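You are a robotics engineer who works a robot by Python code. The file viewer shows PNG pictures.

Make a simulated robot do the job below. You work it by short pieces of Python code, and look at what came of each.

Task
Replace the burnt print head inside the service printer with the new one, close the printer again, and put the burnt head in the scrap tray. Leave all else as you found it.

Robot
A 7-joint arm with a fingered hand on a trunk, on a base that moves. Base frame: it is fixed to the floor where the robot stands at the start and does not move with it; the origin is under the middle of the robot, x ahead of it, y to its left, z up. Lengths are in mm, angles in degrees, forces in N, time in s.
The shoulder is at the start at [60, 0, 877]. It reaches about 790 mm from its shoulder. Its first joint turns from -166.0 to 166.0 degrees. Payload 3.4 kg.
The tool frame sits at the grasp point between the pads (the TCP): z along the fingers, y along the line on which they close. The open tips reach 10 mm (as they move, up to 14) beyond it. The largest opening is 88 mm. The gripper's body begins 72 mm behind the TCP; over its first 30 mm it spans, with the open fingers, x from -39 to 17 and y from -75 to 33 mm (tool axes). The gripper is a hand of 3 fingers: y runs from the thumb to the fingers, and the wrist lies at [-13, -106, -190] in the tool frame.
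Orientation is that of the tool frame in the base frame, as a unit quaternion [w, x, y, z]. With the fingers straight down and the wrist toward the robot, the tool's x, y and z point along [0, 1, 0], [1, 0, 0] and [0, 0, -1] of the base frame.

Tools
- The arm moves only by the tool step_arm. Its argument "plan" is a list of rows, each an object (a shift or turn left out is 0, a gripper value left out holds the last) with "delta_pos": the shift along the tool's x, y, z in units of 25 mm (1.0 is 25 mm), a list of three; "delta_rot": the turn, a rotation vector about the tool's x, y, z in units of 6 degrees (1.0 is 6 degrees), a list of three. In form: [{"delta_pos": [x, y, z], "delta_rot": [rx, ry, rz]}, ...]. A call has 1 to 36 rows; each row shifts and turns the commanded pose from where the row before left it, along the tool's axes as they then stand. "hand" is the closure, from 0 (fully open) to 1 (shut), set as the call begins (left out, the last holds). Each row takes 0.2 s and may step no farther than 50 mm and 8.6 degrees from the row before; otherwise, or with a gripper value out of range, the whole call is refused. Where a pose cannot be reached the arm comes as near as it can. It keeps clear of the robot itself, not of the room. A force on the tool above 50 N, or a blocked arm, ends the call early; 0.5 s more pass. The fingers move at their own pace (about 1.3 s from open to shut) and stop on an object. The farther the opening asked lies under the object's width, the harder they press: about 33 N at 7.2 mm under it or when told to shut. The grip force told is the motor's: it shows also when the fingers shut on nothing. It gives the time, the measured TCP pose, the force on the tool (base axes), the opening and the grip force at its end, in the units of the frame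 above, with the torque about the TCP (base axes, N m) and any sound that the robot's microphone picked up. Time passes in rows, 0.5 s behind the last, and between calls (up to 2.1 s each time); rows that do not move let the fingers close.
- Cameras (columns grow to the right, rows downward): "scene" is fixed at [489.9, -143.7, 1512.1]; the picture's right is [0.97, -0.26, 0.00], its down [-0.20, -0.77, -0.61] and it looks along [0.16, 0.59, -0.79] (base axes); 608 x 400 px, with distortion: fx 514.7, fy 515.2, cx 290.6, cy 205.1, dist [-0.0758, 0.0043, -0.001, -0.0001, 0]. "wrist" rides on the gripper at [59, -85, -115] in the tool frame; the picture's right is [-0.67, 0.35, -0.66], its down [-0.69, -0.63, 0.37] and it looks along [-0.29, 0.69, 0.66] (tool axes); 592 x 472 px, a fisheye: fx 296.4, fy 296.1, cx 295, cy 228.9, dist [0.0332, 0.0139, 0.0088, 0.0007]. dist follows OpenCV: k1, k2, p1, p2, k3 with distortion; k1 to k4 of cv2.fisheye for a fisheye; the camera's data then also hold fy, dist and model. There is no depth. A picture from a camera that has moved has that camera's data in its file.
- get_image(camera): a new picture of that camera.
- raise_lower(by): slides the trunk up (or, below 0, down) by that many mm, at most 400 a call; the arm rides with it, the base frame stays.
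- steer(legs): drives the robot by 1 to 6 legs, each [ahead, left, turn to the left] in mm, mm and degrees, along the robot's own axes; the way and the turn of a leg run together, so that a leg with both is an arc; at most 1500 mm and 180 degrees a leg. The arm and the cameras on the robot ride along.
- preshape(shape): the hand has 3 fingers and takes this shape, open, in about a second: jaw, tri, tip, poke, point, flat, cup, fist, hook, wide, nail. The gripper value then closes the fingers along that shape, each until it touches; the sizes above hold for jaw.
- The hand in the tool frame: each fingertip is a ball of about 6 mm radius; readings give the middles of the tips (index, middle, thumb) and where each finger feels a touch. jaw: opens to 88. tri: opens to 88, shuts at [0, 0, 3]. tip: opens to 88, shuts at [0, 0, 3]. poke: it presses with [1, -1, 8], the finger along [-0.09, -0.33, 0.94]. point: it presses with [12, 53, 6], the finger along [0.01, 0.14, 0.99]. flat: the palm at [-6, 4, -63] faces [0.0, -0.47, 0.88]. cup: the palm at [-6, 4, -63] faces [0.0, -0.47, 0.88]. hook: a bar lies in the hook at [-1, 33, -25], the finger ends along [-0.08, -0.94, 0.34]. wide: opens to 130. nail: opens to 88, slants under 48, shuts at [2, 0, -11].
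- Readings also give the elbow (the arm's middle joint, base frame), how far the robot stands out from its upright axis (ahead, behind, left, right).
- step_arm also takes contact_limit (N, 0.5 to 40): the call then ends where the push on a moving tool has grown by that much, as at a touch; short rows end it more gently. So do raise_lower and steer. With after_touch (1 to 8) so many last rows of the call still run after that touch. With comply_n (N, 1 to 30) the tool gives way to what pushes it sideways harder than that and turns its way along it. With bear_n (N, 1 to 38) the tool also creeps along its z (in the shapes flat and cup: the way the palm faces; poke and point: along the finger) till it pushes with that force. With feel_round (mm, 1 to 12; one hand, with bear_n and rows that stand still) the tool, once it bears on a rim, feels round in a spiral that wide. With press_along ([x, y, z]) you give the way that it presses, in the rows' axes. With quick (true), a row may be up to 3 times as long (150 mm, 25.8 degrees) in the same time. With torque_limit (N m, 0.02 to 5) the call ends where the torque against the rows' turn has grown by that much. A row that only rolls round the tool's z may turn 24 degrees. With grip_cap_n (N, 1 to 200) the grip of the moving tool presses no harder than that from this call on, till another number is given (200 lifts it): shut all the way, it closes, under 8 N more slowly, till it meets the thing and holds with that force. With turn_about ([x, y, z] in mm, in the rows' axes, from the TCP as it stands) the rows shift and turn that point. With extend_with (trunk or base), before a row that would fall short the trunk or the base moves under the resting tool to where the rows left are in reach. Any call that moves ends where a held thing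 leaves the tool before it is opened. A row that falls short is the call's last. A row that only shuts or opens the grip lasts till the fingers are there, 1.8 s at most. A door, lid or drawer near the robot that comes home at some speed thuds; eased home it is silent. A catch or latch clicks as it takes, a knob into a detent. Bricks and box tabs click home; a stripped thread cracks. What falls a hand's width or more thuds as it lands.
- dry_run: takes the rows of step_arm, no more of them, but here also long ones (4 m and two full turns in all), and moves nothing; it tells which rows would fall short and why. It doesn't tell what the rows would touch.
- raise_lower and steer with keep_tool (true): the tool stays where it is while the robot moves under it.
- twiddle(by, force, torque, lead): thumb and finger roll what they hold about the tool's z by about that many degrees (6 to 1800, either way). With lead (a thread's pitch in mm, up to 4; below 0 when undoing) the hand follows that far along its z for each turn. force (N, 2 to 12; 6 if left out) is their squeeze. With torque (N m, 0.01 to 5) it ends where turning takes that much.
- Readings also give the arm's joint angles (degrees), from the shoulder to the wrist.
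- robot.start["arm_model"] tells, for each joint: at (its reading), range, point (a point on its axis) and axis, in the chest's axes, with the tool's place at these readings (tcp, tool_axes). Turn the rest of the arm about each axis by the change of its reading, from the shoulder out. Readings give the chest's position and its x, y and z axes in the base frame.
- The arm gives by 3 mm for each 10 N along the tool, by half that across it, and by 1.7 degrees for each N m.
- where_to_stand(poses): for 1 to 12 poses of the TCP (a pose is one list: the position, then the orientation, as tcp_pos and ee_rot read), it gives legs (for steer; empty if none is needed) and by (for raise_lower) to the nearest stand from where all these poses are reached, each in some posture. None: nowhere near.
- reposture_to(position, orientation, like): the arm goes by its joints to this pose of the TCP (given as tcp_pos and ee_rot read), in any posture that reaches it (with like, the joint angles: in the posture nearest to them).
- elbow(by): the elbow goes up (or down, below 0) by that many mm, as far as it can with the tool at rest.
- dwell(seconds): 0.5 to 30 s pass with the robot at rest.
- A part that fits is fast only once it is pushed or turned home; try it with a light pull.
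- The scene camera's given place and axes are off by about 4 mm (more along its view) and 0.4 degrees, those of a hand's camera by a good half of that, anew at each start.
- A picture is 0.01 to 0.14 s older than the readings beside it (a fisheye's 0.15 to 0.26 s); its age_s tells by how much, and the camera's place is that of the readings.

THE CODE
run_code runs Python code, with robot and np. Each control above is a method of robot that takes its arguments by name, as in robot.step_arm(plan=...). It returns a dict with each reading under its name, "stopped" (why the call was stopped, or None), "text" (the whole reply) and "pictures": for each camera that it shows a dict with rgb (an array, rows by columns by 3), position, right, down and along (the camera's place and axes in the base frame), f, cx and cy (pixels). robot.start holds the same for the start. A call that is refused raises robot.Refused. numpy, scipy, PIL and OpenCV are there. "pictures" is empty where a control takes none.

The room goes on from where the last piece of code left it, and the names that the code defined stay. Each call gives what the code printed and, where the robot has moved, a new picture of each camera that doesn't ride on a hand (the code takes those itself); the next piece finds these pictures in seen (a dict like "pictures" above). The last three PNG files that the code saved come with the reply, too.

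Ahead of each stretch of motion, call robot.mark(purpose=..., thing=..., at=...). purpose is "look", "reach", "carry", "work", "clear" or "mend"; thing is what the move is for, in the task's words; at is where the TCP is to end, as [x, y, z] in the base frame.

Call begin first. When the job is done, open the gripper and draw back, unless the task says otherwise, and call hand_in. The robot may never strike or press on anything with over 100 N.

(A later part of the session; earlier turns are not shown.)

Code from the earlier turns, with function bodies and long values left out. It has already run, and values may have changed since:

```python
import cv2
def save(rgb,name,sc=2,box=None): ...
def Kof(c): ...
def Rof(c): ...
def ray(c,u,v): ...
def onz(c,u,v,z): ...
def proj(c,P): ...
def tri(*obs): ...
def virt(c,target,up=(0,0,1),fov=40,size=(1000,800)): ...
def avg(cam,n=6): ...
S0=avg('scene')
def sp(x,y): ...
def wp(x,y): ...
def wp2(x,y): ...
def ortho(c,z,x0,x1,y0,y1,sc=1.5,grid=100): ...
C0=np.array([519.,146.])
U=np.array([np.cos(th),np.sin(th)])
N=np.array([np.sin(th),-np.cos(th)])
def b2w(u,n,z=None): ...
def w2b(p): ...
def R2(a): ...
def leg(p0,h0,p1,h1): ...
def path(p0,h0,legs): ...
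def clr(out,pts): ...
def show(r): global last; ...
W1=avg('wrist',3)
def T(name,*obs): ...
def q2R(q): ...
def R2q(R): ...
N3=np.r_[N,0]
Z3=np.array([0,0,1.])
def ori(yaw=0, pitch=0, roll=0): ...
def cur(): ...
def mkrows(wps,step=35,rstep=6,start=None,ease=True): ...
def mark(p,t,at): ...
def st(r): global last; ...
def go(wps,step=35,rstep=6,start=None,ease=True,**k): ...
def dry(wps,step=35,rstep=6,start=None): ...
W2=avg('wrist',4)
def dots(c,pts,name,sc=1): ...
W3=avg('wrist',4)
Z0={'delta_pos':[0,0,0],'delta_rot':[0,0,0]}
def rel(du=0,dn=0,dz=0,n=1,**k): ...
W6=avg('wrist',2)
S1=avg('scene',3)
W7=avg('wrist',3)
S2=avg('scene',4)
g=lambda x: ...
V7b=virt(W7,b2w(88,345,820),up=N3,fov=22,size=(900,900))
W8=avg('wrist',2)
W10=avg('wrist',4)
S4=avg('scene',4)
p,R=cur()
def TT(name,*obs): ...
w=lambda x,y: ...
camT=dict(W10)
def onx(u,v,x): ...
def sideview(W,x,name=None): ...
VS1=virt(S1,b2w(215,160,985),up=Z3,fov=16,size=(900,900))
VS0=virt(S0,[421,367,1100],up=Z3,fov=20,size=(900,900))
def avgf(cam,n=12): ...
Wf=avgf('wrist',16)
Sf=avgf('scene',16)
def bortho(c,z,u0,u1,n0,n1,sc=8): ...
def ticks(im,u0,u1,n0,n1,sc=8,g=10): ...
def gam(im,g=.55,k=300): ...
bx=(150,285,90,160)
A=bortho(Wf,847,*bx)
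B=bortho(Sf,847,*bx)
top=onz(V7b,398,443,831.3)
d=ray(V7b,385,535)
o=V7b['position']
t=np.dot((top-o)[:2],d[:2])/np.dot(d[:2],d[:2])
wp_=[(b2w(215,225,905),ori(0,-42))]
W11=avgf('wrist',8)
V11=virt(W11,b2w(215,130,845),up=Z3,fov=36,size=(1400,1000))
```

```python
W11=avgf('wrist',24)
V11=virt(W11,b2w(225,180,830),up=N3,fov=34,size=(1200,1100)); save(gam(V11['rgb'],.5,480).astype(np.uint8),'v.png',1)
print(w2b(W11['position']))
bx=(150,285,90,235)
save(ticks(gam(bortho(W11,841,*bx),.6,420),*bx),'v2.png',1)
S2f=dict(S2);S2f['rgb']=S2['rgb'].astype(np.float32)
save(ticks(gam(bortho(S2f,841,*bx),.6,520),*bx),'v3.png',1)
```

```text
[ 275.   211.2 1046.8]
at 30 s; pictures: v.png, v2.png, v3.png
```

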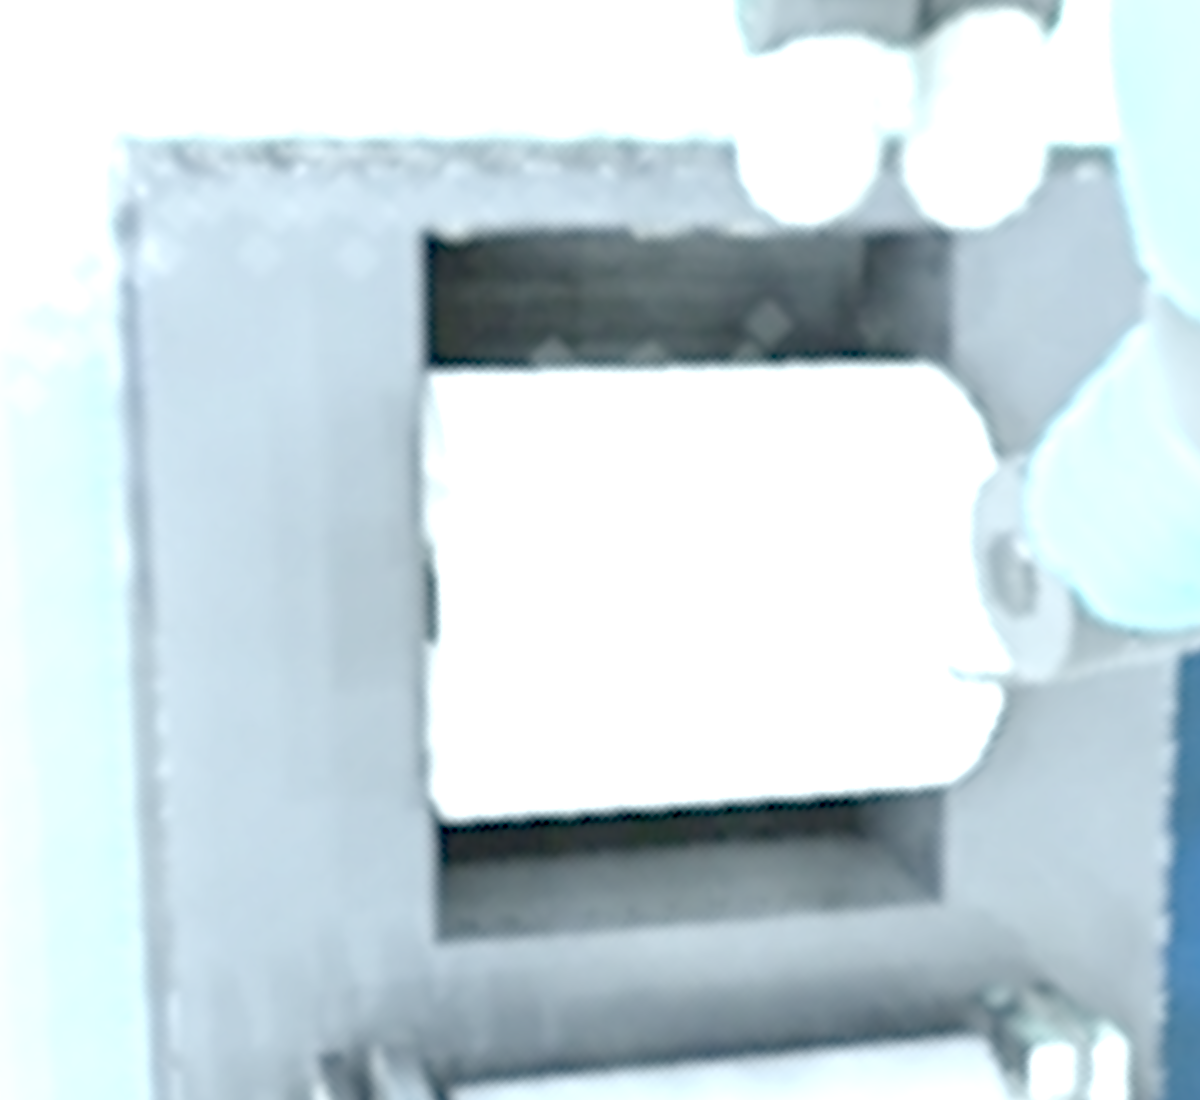

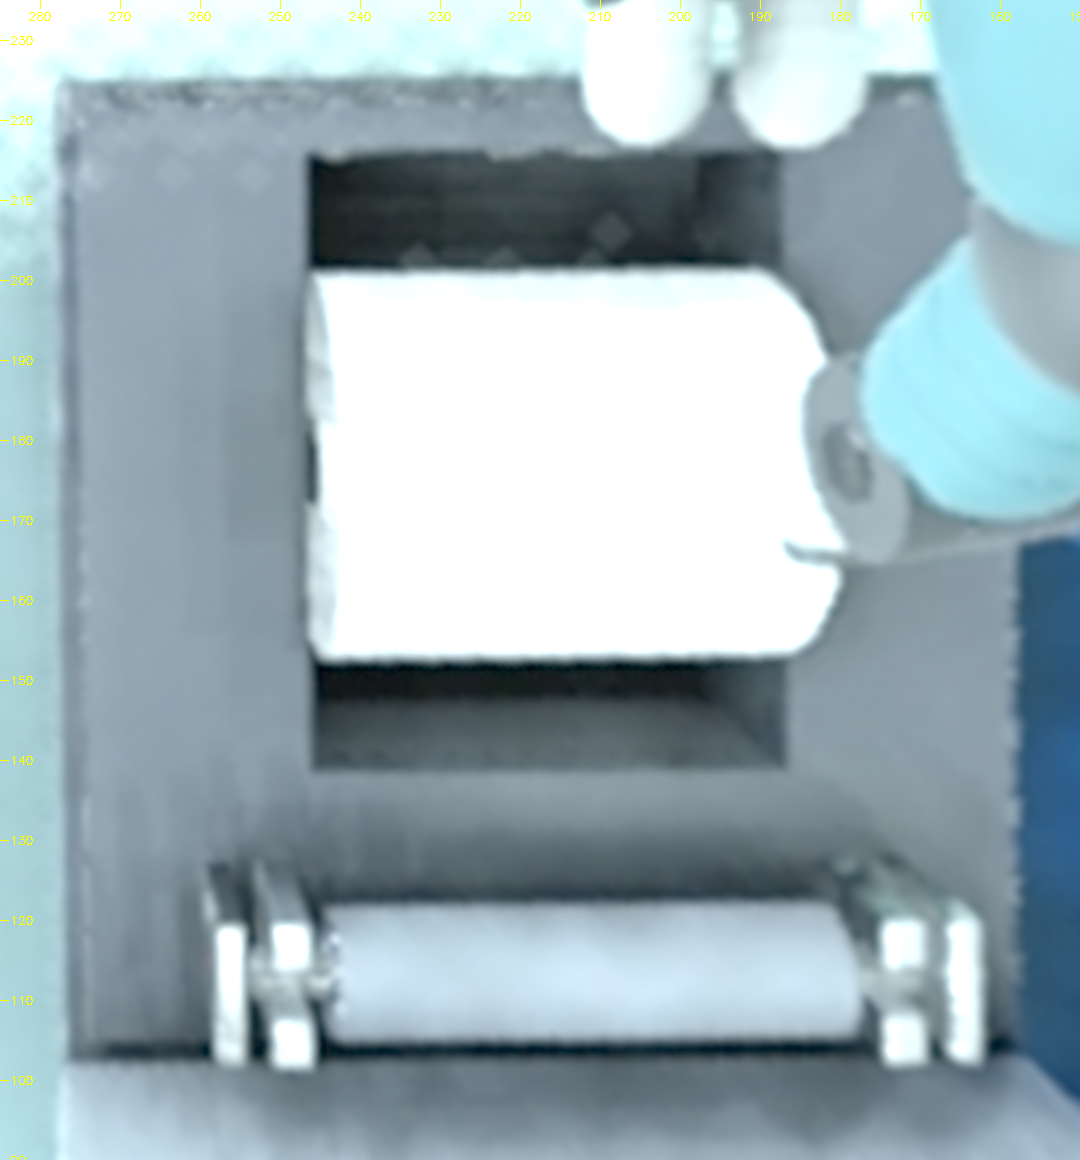

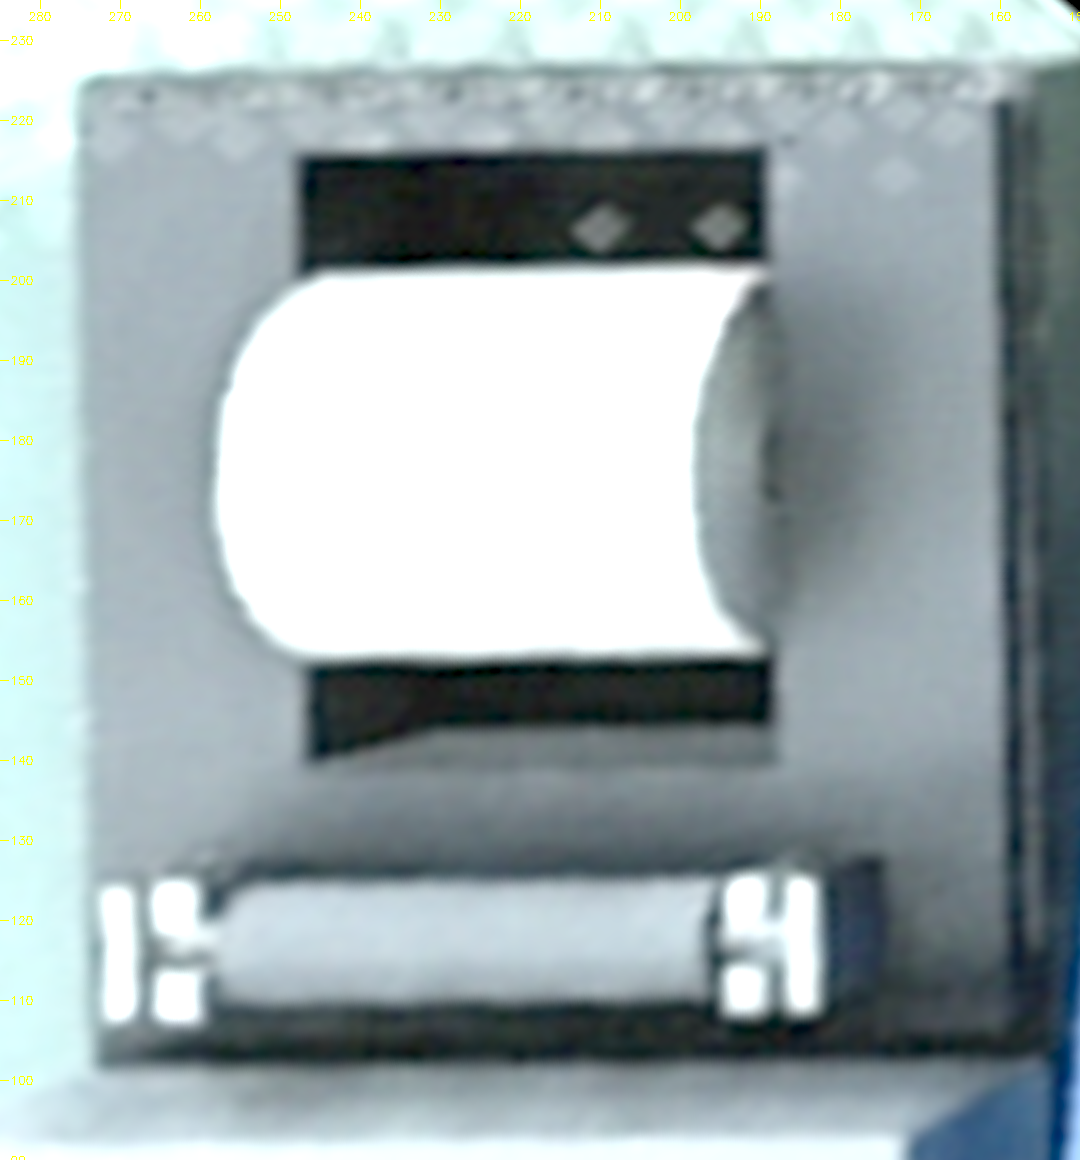

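```python
def bplane(c,axis,val,a0,a1,z0,z1,sc=8):
    As=np.arange(a0,a1,1/sc); Zs=np.arange(z1,z0,-1/sc); A,Z=np.meshgrid(As,Zs)
    uu,nn=(np.full(A.size,val),A.ravel()) if axis=='u' else (A.ravel(),np.full(A.size,val))
    P=np.c_[C0+uu[:,None]*U+nn[:,None]*N,Z.ravel()]
    px=proj(c,P).reshape(A.shape+(2,)).astype(np.float32)
    im=np.ascontiguousarray(gam(cv2.remap(c['rgb'],px[...,0],px[...,1],cv2.INTER_CUBIC),.7,380).astype(np.uint8))
    for a in range(int(np.ceil(a0/10))*10,int(a1),10):
        cv2.putText(im,str(a),(int((a-a0)*sc)-10,14),0,.4,(255,255,0))
        for z in range(int(np.ceil(z0/10))*10,int(z1),10):
            cv2.drawMarker(im,(int((a-a0)*sc),int((z1-z)*sc)),(255,255,0),0,5); cv2.putText(im,str(z),(0,int((z1-z)*sc)),0,.4,(255,255,0))
    return im
save(np.hstack([bplane(W1,'u',276,25,125,790,890),bplane(W8,'u',153,25,125,790,890)]),'v.png',1)
save(np.hstack([bplane(S4,'u',153,25,125,790,890),bplane(W7,'u',153,25,125,790,890)]),'v2.png',1)
bx=(140,290,25,135)
save(np.vstack([ticks(gam(bortho(Wf,875.5,*bx,sc=6),.8,330),*bx,sc=6),ticks(gam(bortho(W11,875.5,*bx,sc=6),.8,330),*bx,sc=6)]),'v3.png',1)
```

```text
at 30 s; pictures: v.png, v2.png, v3.png
```

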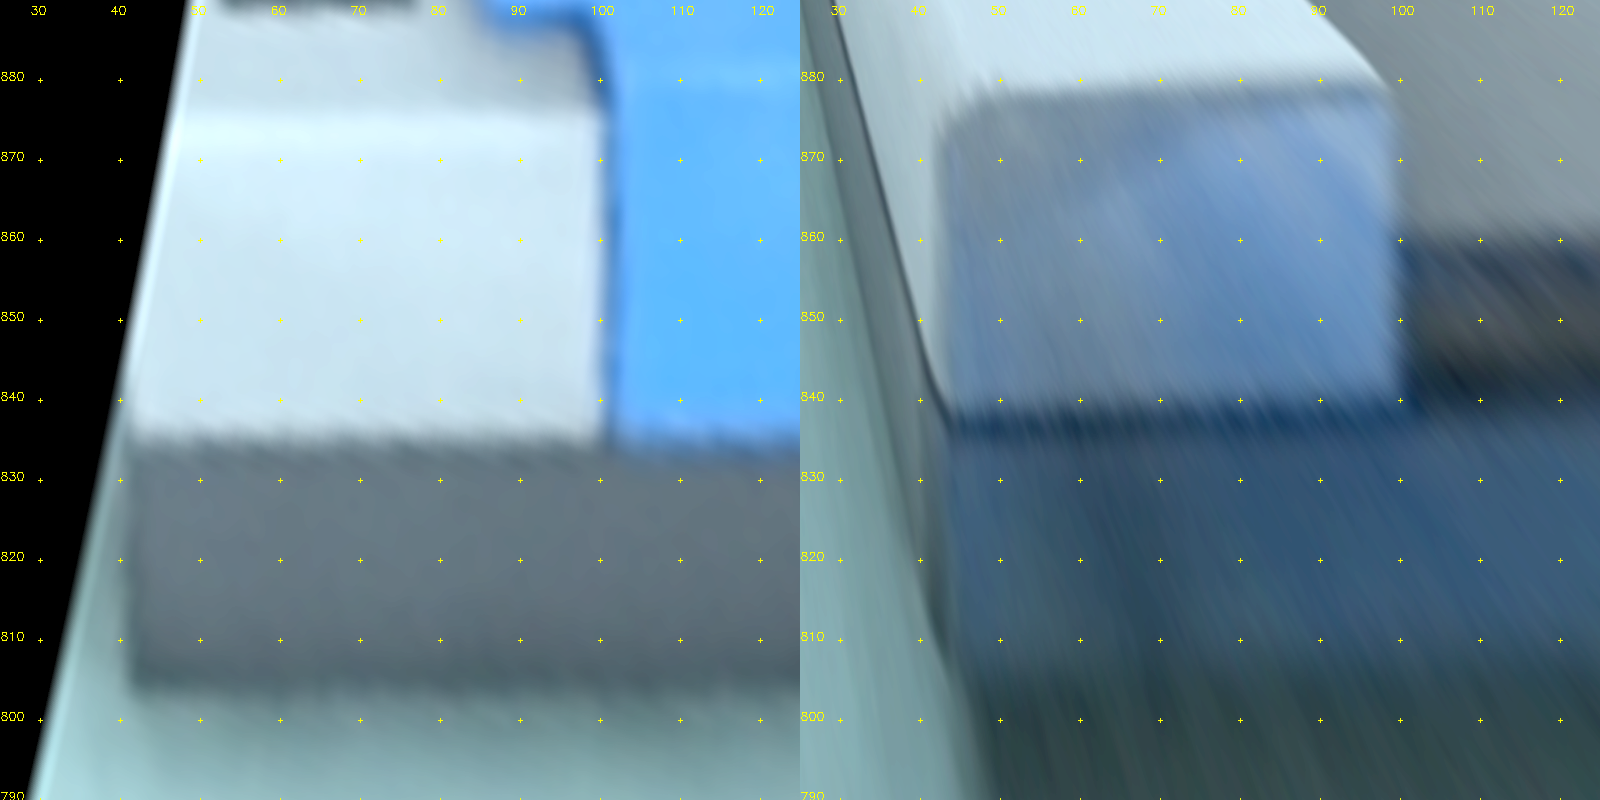

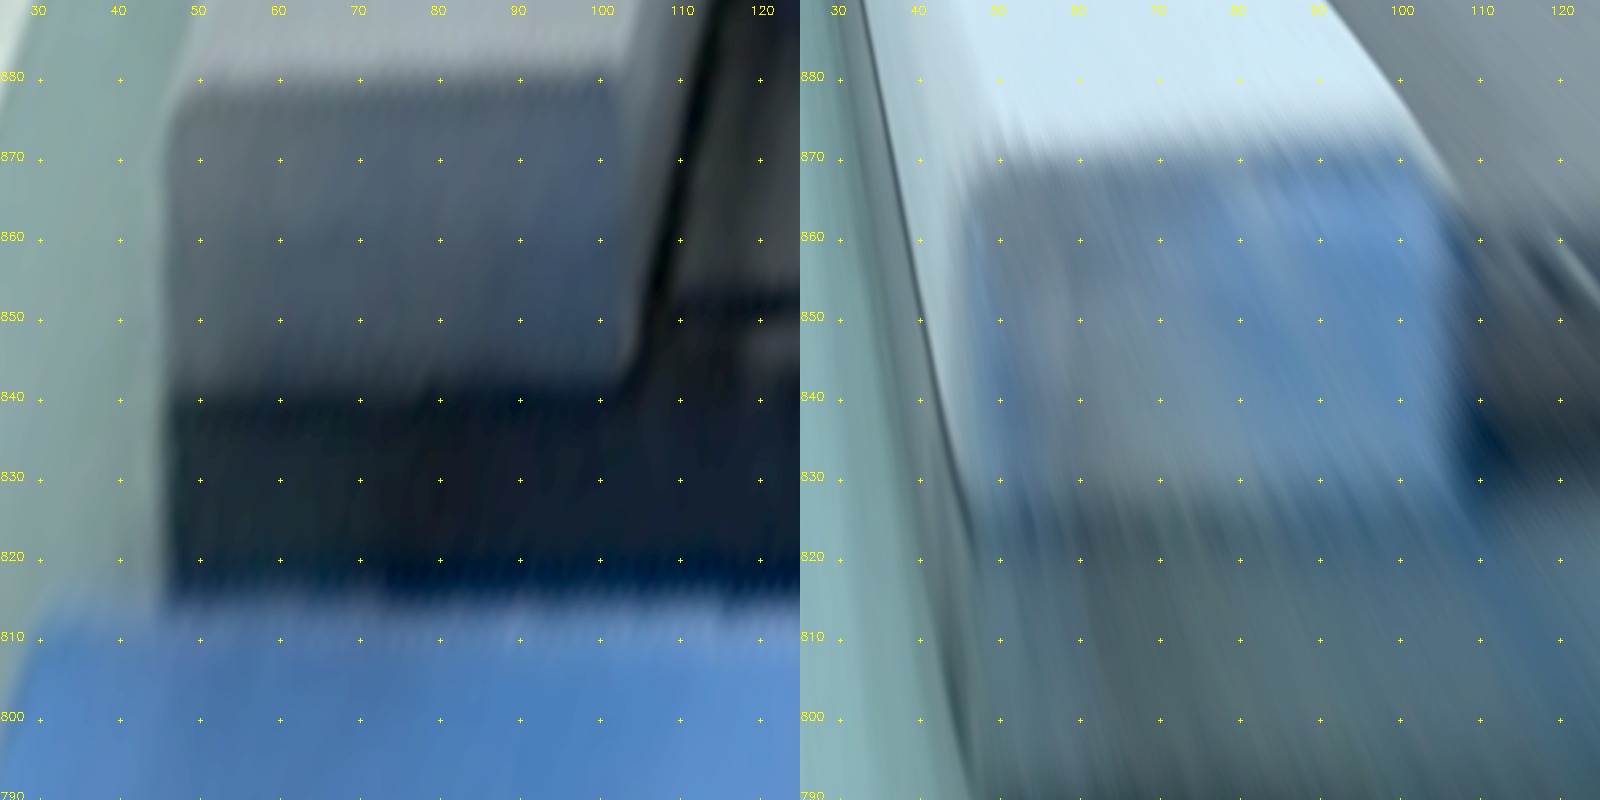

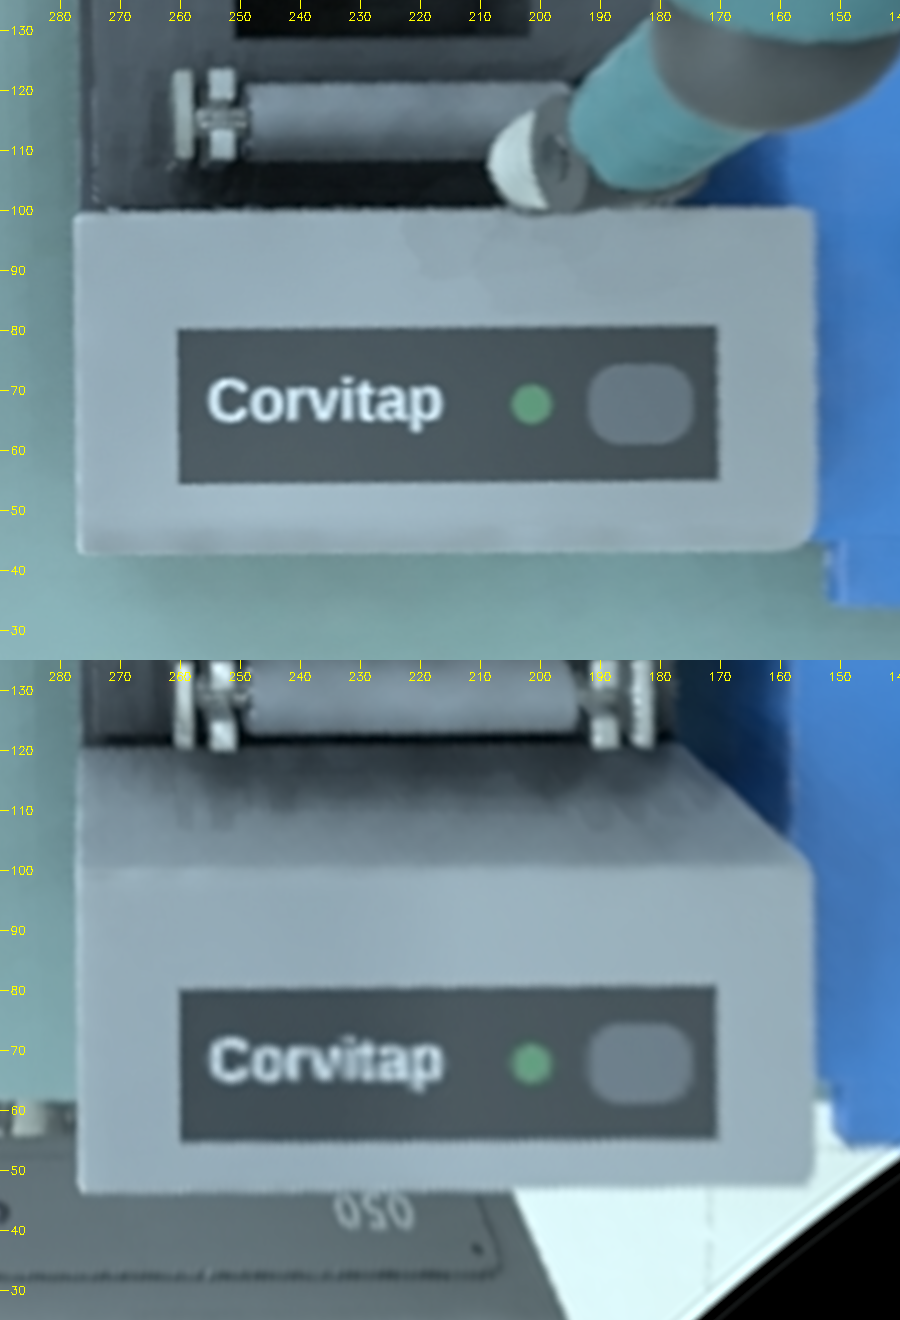

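```python
wp_=[(b2w(216,130,912),ori(0,-15)),(b2w(216,80,903),ori(0,-2)),(b2w(216,72,890),ori(0,0))]
d=robot.dry_run(plan=mkrows(wp_,26,5))['text'];print(d)
if d.startswith('every'):
    mark('reach','grey front cover of the printer',b2w(216,72,867.5))
    go(wp_,step=26,rstep=5,hand=0.23)
    W12=avgf('wrist',3); save(W12['rgb'].astype(np.uint8),'w.png',2)
    p,R=cur(); print([w2b(p+R.apply(t)) for t in last['fingertips']])
```

```text
every row is in reach
fingertips at the last pose, as now bent (base frame): [[759.0, 150.0, 888.0], [746.0, 144.0, 887.0], [737.0, 187.0, 889.0]]
t 32.8 stopped None bench [214.8  71.9 890.4] rot [ 0.5 -0.  -0. ] F(u,n,z) [-0.6  0.5  0.2] T [-0.01, 0.03, 0.0] w 68.2 ff 0.1 q [77.3, -45.8, 49.4, 128.4, 59.8, 59.4, -48.5] elbow [ 388.2 -282.1 1073.6] trunk [-350.0, 240.0]
    fingertips: [[5.0, 38.7, 3.8], [-7.8, 38.9, 4.0], [0.3, -40.6, 2.1]] | joints allow a turn about the tool's z of: [150.0, -160.0]
[array([219.8, 110.6, 886.3]), array([207. , 110.8, 886.1]), array([215.1,  31.3, 888.6])]
at 33 s; pictures: scene, w.png
```

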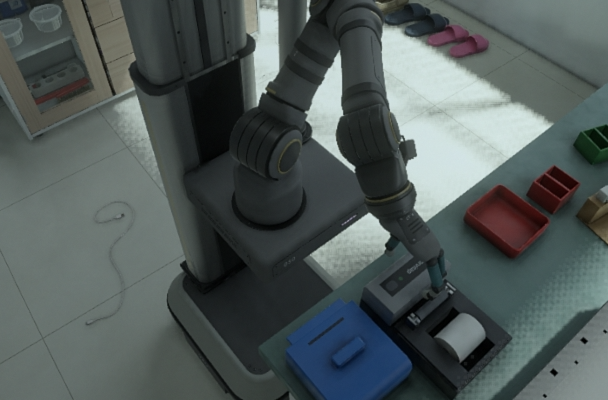

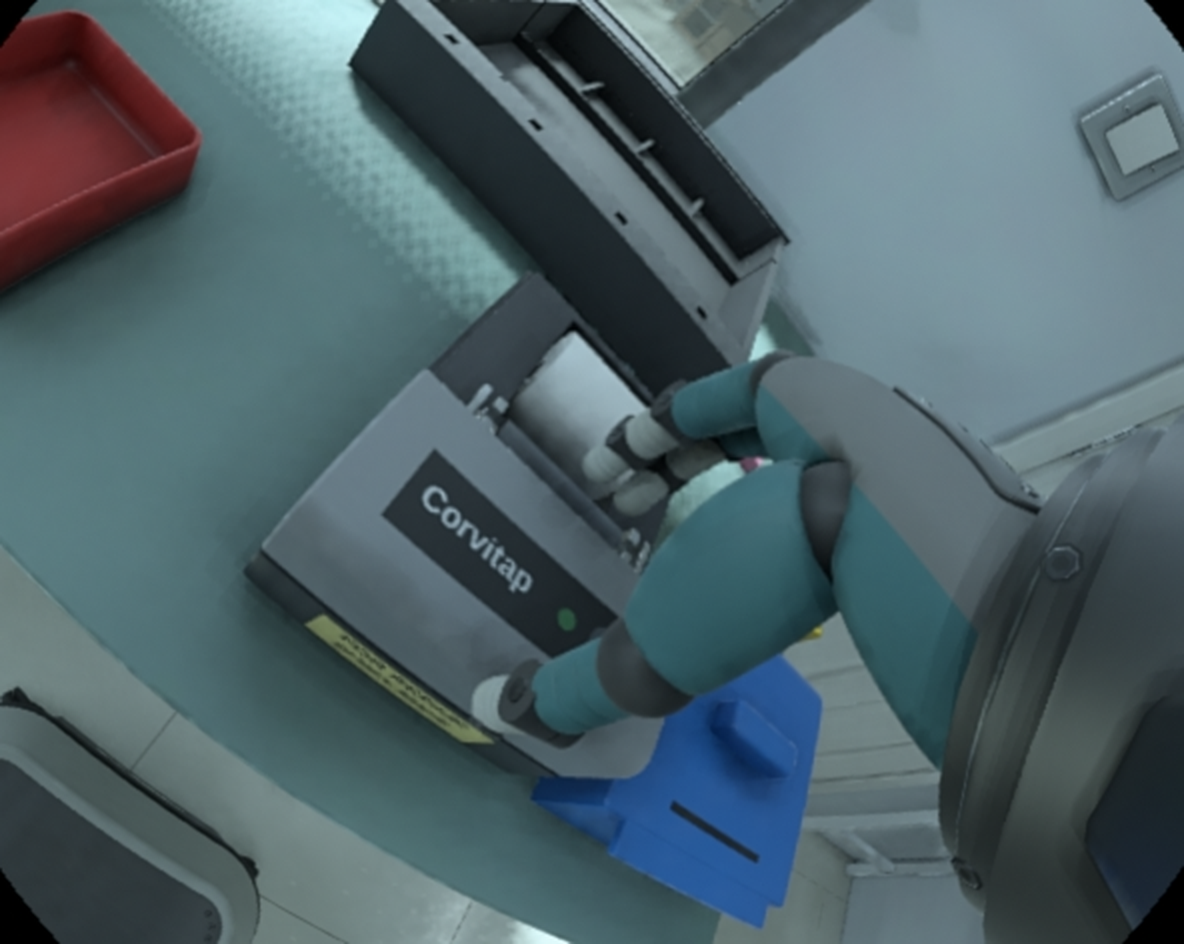

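```python
r=go([(b2w(216,71.8,868),ori(0,2))],step=8,contact_limit=3)
if not r['stopped']:
    mark('work','grey front cover of the printer',b2w(216,72,868))
    st(robot.step_arm(plan=[Z0]*3,hand=1.0,grip_cap_n=22))
    W13=avgf('wrist',3); shell_pose=cur()
    save(W13['rgb'].astype(np.uint8),'w0.png',1.5)
    mark('work','grey front cover of the printer',b2w(216,72,878))
    rel(dz=10,n=4,contact_limit=13)
W14=avgf('wrist',2); save(W14['rgb'].astype(np.uint8),'w.png',1.5)
```

```text
t 34.3 stopped None bench [216.9  73.4 867.9] rot [-1.9  0.1 -0.1] F(u,n,z) [-0.1 -0.7 -0.2] T [0.01, 0.01, 0.01] w 68.2 ff 0.0 q [75.4, -46.0, 50.7, 133.6, 64.5, 54.0, -52.5] elbow [ 390.7 -289.2 1074.2] trunk [-350.0, 240.0]
    fingertips: [[5.0, 38.7, 3.8], [-7.8, 38.9, 4.0], [0.3, -40.6, 2.1]] | joints allow a turn about the tool's z of: [190.0, -200.0]
t 36.0 stopped None bench [216.9  73.3 867.4] rot [-1.9  0.1 -0.1] F(u,n,z) [-1.  -0.1 -0.7] T [0.06, 0.02, -0.01] w 53.4 ff 21.8 q [75.5, -46.0, 50.8, 133.6, 64.5, 54.1, -52.5] elbow [ 390.7 -289.2 1074.2] trunk [-350.0, 240.0]
    mean force: [0.12, -0.09, -0.19] | fingertips: [[4.9, 30.6, 2.9], [-9.8, 30.0, 2.7], [0.0, -36.3, 2.6]] | touch: [[4.6, 27.1, 2.4], [-9.1, 26.8, 3.5], [0.2, -32.4, 2.9]] | joints allow a turn about the tool's z of: [190.0, -200.0]
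t 37.5 stopped None bench [218.1  73.5 878.6] rot [-1.9  0.1 -0.1] F(u,n,z) [-0.8 -1.1 -0.3] T [-0.01, 0.02, 0.0] w 52.3 ff 21.9 q [75.2, -46.5, 49.4, 132.2, 63.1, 55.8, -51.1] elbow [ 389.4 -288.9 1071.1] trunk [-350.0, 240.0]
    fingertips: [[6.1, 29.0, 2.5], [-9.8, 30.0, 2.7], [0.0, -36.3, 2.6]] | touch: [[6.5, 27.1, 3.2], [-9.1, 26.8, 3.4], [0.0, -32.7, 1.4]] | joints allow a turn about the tool's z of: [180.0, -190.0] | heard: pop
at 38 s; pictures: scene, w0.png, w.png
```

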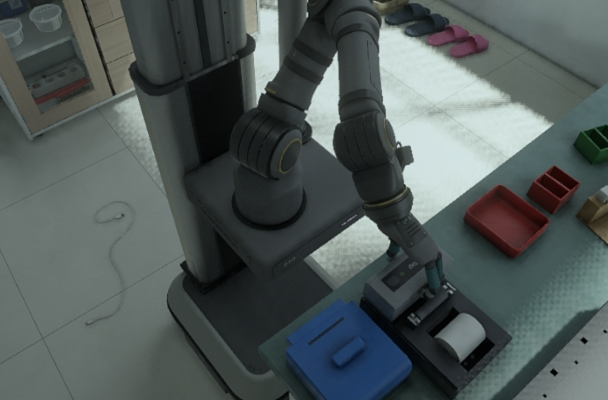

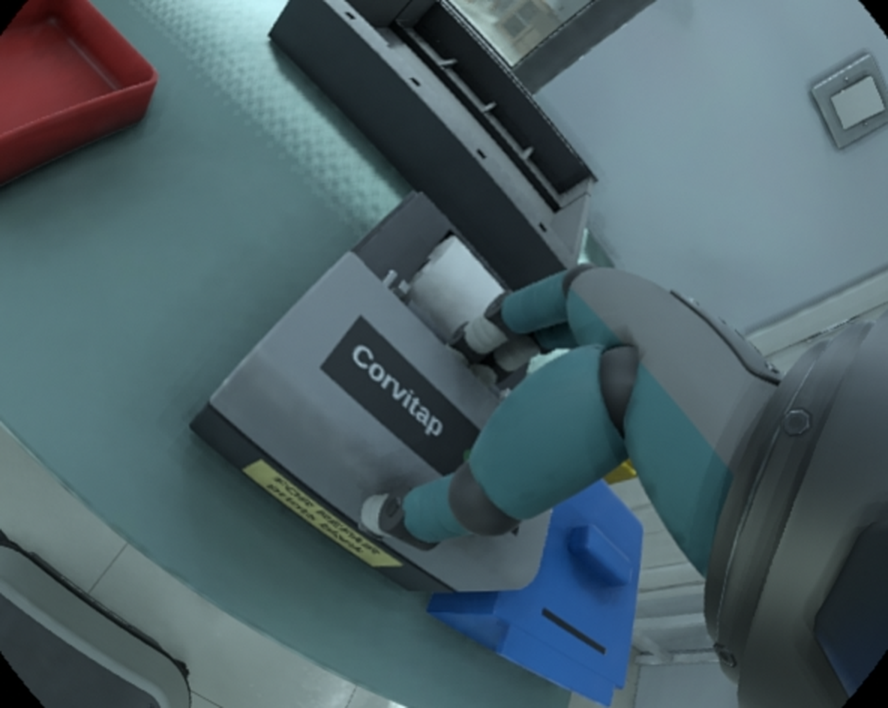

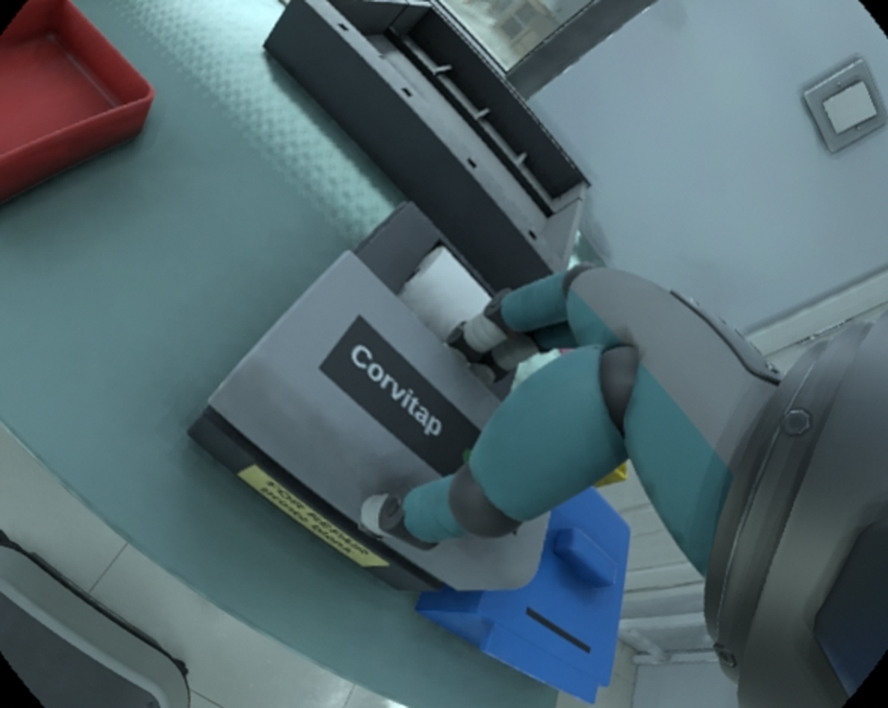

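```python
mark('carry','grey front cover of the printer',b2w(362,200,832))
r=go([(b2w(217,73.3,925),ori(0,2))],step=12,contact_limit=8)
W15=avgf('wrist',3); save(W15['rgb'].astype(np.uint8),'w0.png',1.5)
if not r['stopped']:
    go([(b2w(290,135,925),ori(0,2)),(b2w(358,196,895),ori(0,2)),(b2w(362,200,848),ori(0,2))],step=24)
W16=avgf('wrist',3); save(W16['rgb'].astype(np.uint8),'w.png',1.5)
S5=avgf('scene',6); save(gam(virt(S5,b2w(215,90,845),up=N3,fov=16,size=(1100,900))['rgb'],.7,420).astype(np.uint8),'v.png',1)
```

```text
t 40.0 stopped None bench [216.1  72.1 925.3] rot [-1.9  0.1 -0.1] F(u,n,z) [ 0.4  0.5 -0.7] T [-0.01, -0.02, -0.03] w 52.2 ff 22.1 q [76.7, -46.7, 45.3, 124.7, 58.4, 63.1, -46.7] elbow [ 390.5 -287.9 1071.1] trunk [-350.0, 240.0]
    fingertips: [[4.4, 30.2, 3.1], [-10.5, 30.1, 3.5], [0.7, -35.7, 3.4]] | touch: [[5.3, 27.0, 3.4], [-10.0, 25.8, 2.8], [1.5, -31.8, 2.0]] | joints allow a turn about the tool's z of: [140.0, -150.0]
t 43.1 stopped None bench [362.7 200.5 848. ] rot [-2.5 -0.2 -0. ] F(u,n,z) [ 0.3 -0.3 -1.2] T [0.0, 0.0, 0.02] w 52.2 ff 21.9 q [95.2, -53.4, 85.0, 103.3, 68.7, 49.0, -24.6] elbow [ 421.7 -221.1 1036.9] trunk [-350.0, 240.0]
    fingertips: [[4.7, 28.9, 3.1], [-8.5, 30.0, 3.2], [-0.6, -35.5, 2.9]] | touch: [[5.2, 27.1, 2.6], [-9.0, 27.1, 3.3], [0.4, -31.8, 2.1]] | joints allow a turn about the tool's z of: [100.0, -130.0]
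at 43 s; pictures: scene, w0.png, w.png, v.png
```

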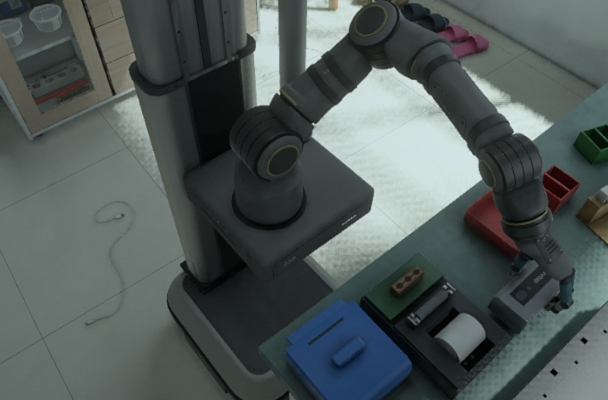

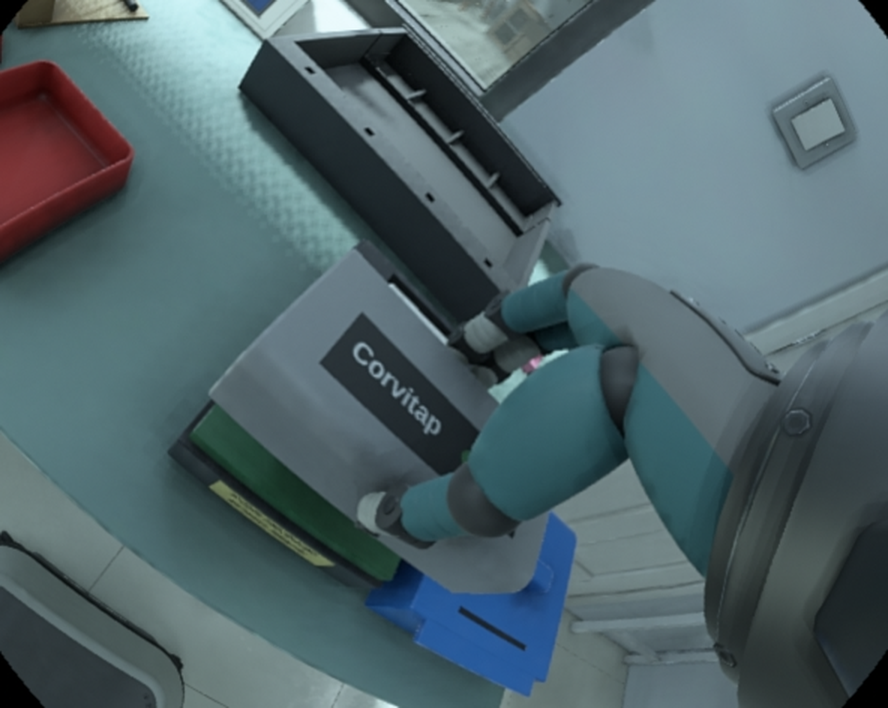

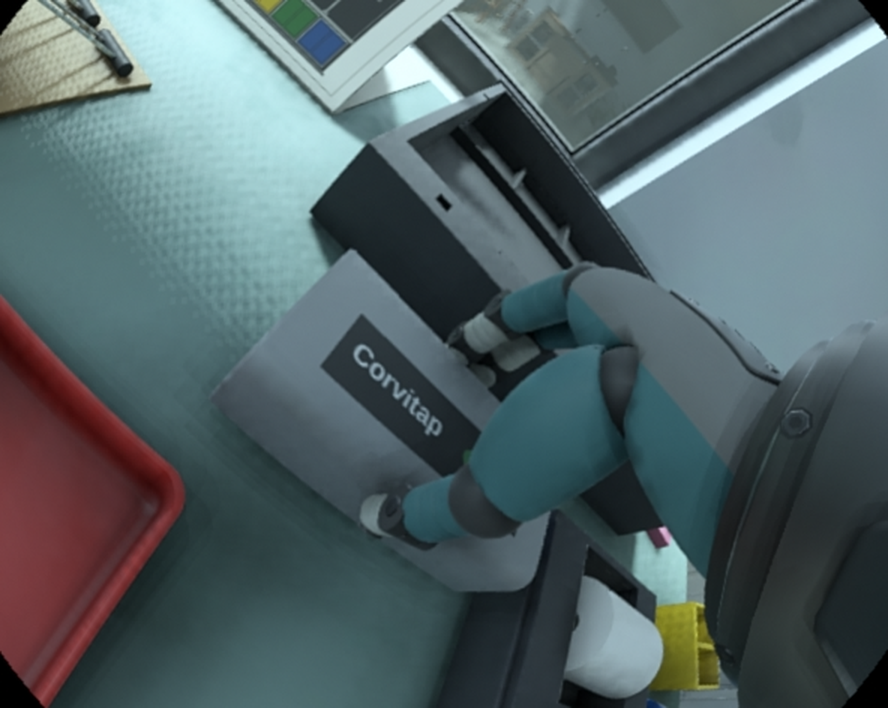

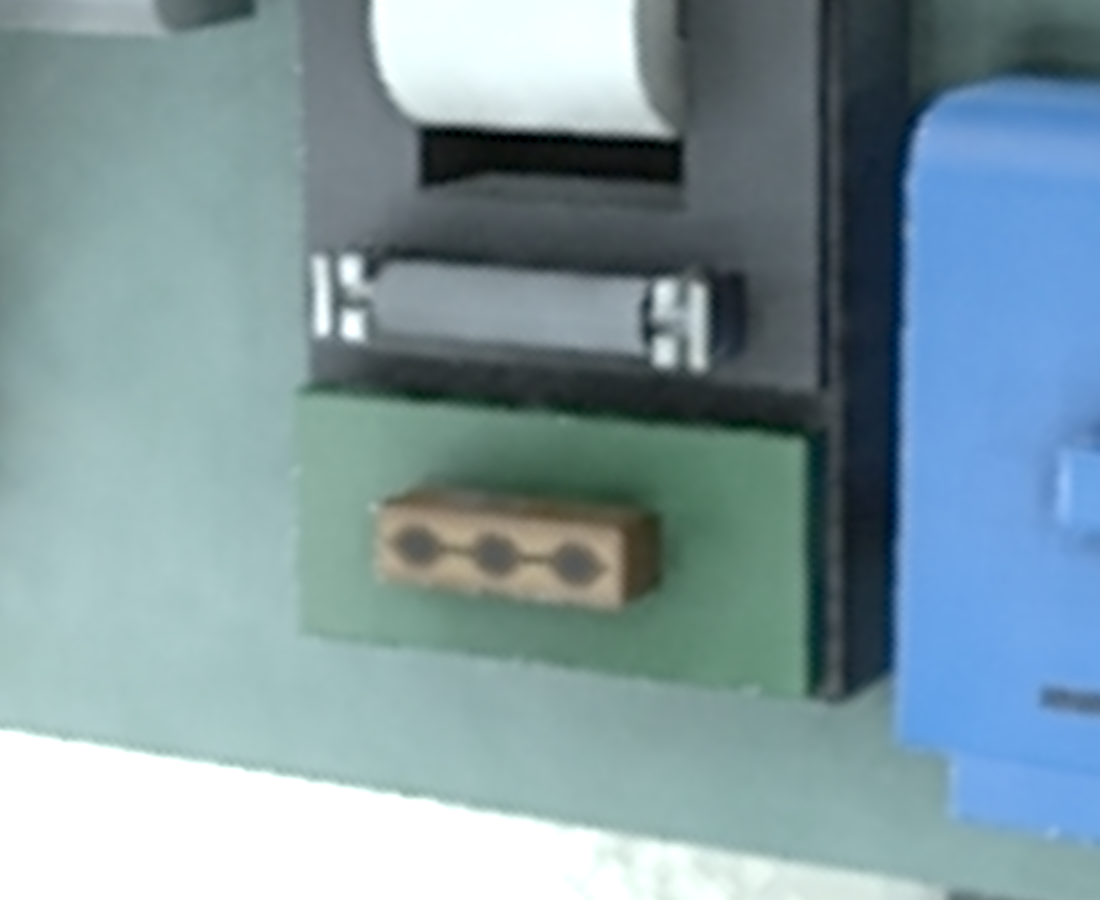

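```python
mark('carry','grey front cover of the printer',b2w(362,200,832))
r=go([(b2w(362.5,200.5,824),ori(0,2.2))],step=4,ease=False,contact_limit=2.5)
W17=avgf('wrist',3); save(W17['rgb'].astype(np.uint8),'w.png',1.5)
VS5=virt(S5,b2w(215,90,845),up=N3,fov=16,size=(1100,900))
for z in (860,865): print([w2b(onz(VS5,*q,z)) for q in [(378,508),(378,582),(622,608),(622,532)]])
for z in (844,848): print([w2b(onz(VS5,*q,z)) for q in [(300,390),(300,632),(808,695),(808,435),(660,510)]])
```

```text
t 45.1 stopped stopped in row 7: the force on the tool changed by as much as was asked; the commanded pose now lies on the row's line, as far along as the tool got bench [362.2 202.7 832.5] rot [-2.3 -0.1  0.1] F(u,n,z) [-0.2  0.2  1.7] T [0.05, 0.04, 0.0] w 51.2 ff 21.6 q [95.9, -54.7, 86.9, 104.5, 71.2, 47.6, -26.1] elbow [ 422.3 -214.9 1031.3] trunk [-350.0, 240.0]
    fingertips: [[4.7, 28.9, 3.1], [-8.5, 30.0, 3.2], [-1.2, -36.1, 2.7]] | touch: [[4.7, 26.9, 3.3], [-8.5, 27.5, 4.1], [-1.1, -31.5, 1.5]] | joints allow a turn about the tool's z of: [110.0, -130.0] | stopped in row 7: the force on the tool changed by as much as was asked; the commanded pose now lies on the row's line, as far along as the tool got
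[array([245.8,  77.9, 860. ]), array([246. ,  62.7, 860. ]), array([191.1,  64. , 860. ]), array([191.2,  79.1, 860. ])]
[array([242.8,  79.2, 865. ]), array([243. ,  64.2, 865. ]), array([188.6,  65.5, 865. ]), array([188.6,  80.5, 865. ])]
[array([273.7,  96.4, 844. ]), array([274.5,  45.1, 844. ]), array([158.7,  47. , 844. ]), array([159.5,  98.4, 844. ]), array([191.1,  80.2, 844. ])]
[array([271.2,  97.3, 848. ]), array([272. ,  46.3, 848. ]), array([156.9,  48.2, 848. ]), array([157.7,  99.3, 848. ]), array([189.1,  81.3, 848. ])]
at 45 s; pictures: scene, w.png
```

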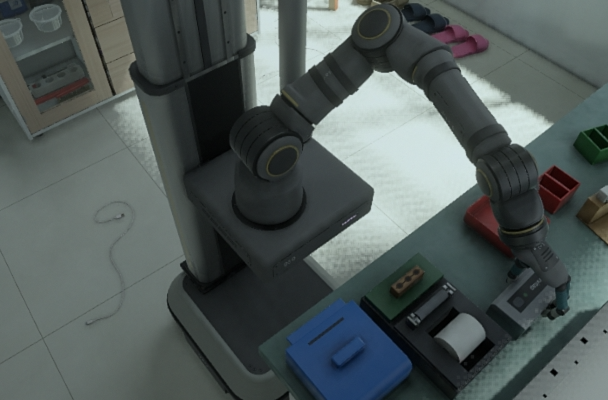

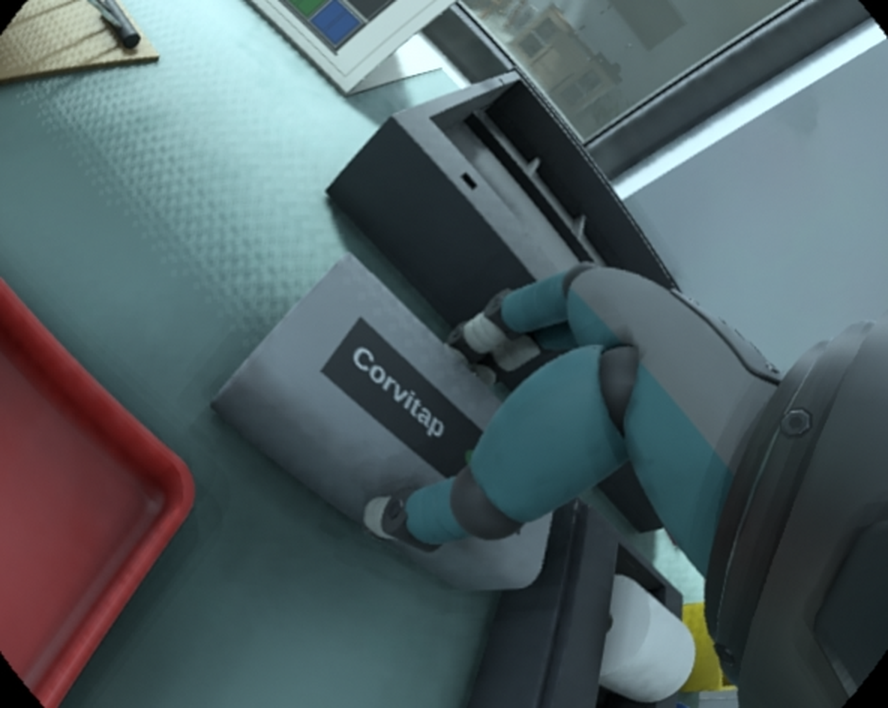

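```python
mark('clear','grey front cover of the printer',cur()[0])
st(robot.step_arm(plan=[Z0],hand=0.23))
shell_down=cur(); W18=avgf('wrist',3)
mark('reach','burnt print head',b2w(216,72,856))
go([(b2w(360,201,868),ori(0,2)),(b2w(300,145,898),ori(0,1)),(b2w(222,78,898),ori(0,0))],step=28)
W19=avgf('wrist',5); save(W19['rgb'].astype(np.uint8),'w.png',2)
V19=virt(W19,b2w(215,72,855),up=N3,fov=44,size=(1200,900)); save(gam(V19['rgb'],.8,330).astype(np.uint8),'v.png',1)
```

```text
t 46.4 stopped None bench [362.9 200.9 830.1] rot [-2.   0.2  0.1] F(u,n,z) [ 0.3 -0.9 -0.4] T [0.0, 0.03, 0.0] w 68.8 ff 0.1 q [96.1, -54.5, 86.9, 104.4, 71.1, 48.0, -25.9] elbow [ 423.8 -212.9 1029.8] trunk [-350.0, 240.0]
    mean force: [-0.2, 0.1, 0.61] | fingertips: [[5.6, 40.2, 3.8], [-9.1, 39.5, 4.4], [0.8, -41.5, 3.2]] | joints allow a turn about the tool's z of: [110.0, -130.0]
t 48.9 stopped None bench [218.4  77.2 898.8] rot [-0.2 -0.  -0.1] F(u,n,z) [ 0.3 -0.3  0. ] T [0.01, 0.01, -0.01] w 68.4 ff 0.1 q [77.7, -45.5, 49.8, 126.7, 59.5, 59.6, -47.4] elbow [ 387.5 -279.5 1075.2] trunk [-350.0, 240.0]
    fingertips: [[5.6, 40.2, 3.8], [-9.0, 39.9, 3.5], [0.8, -41.5, 3.2]] | joints allow a turn about the tool's z of: [140.0, -150.0]
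at 49 s; pictures: scene, w.png, v.png
```

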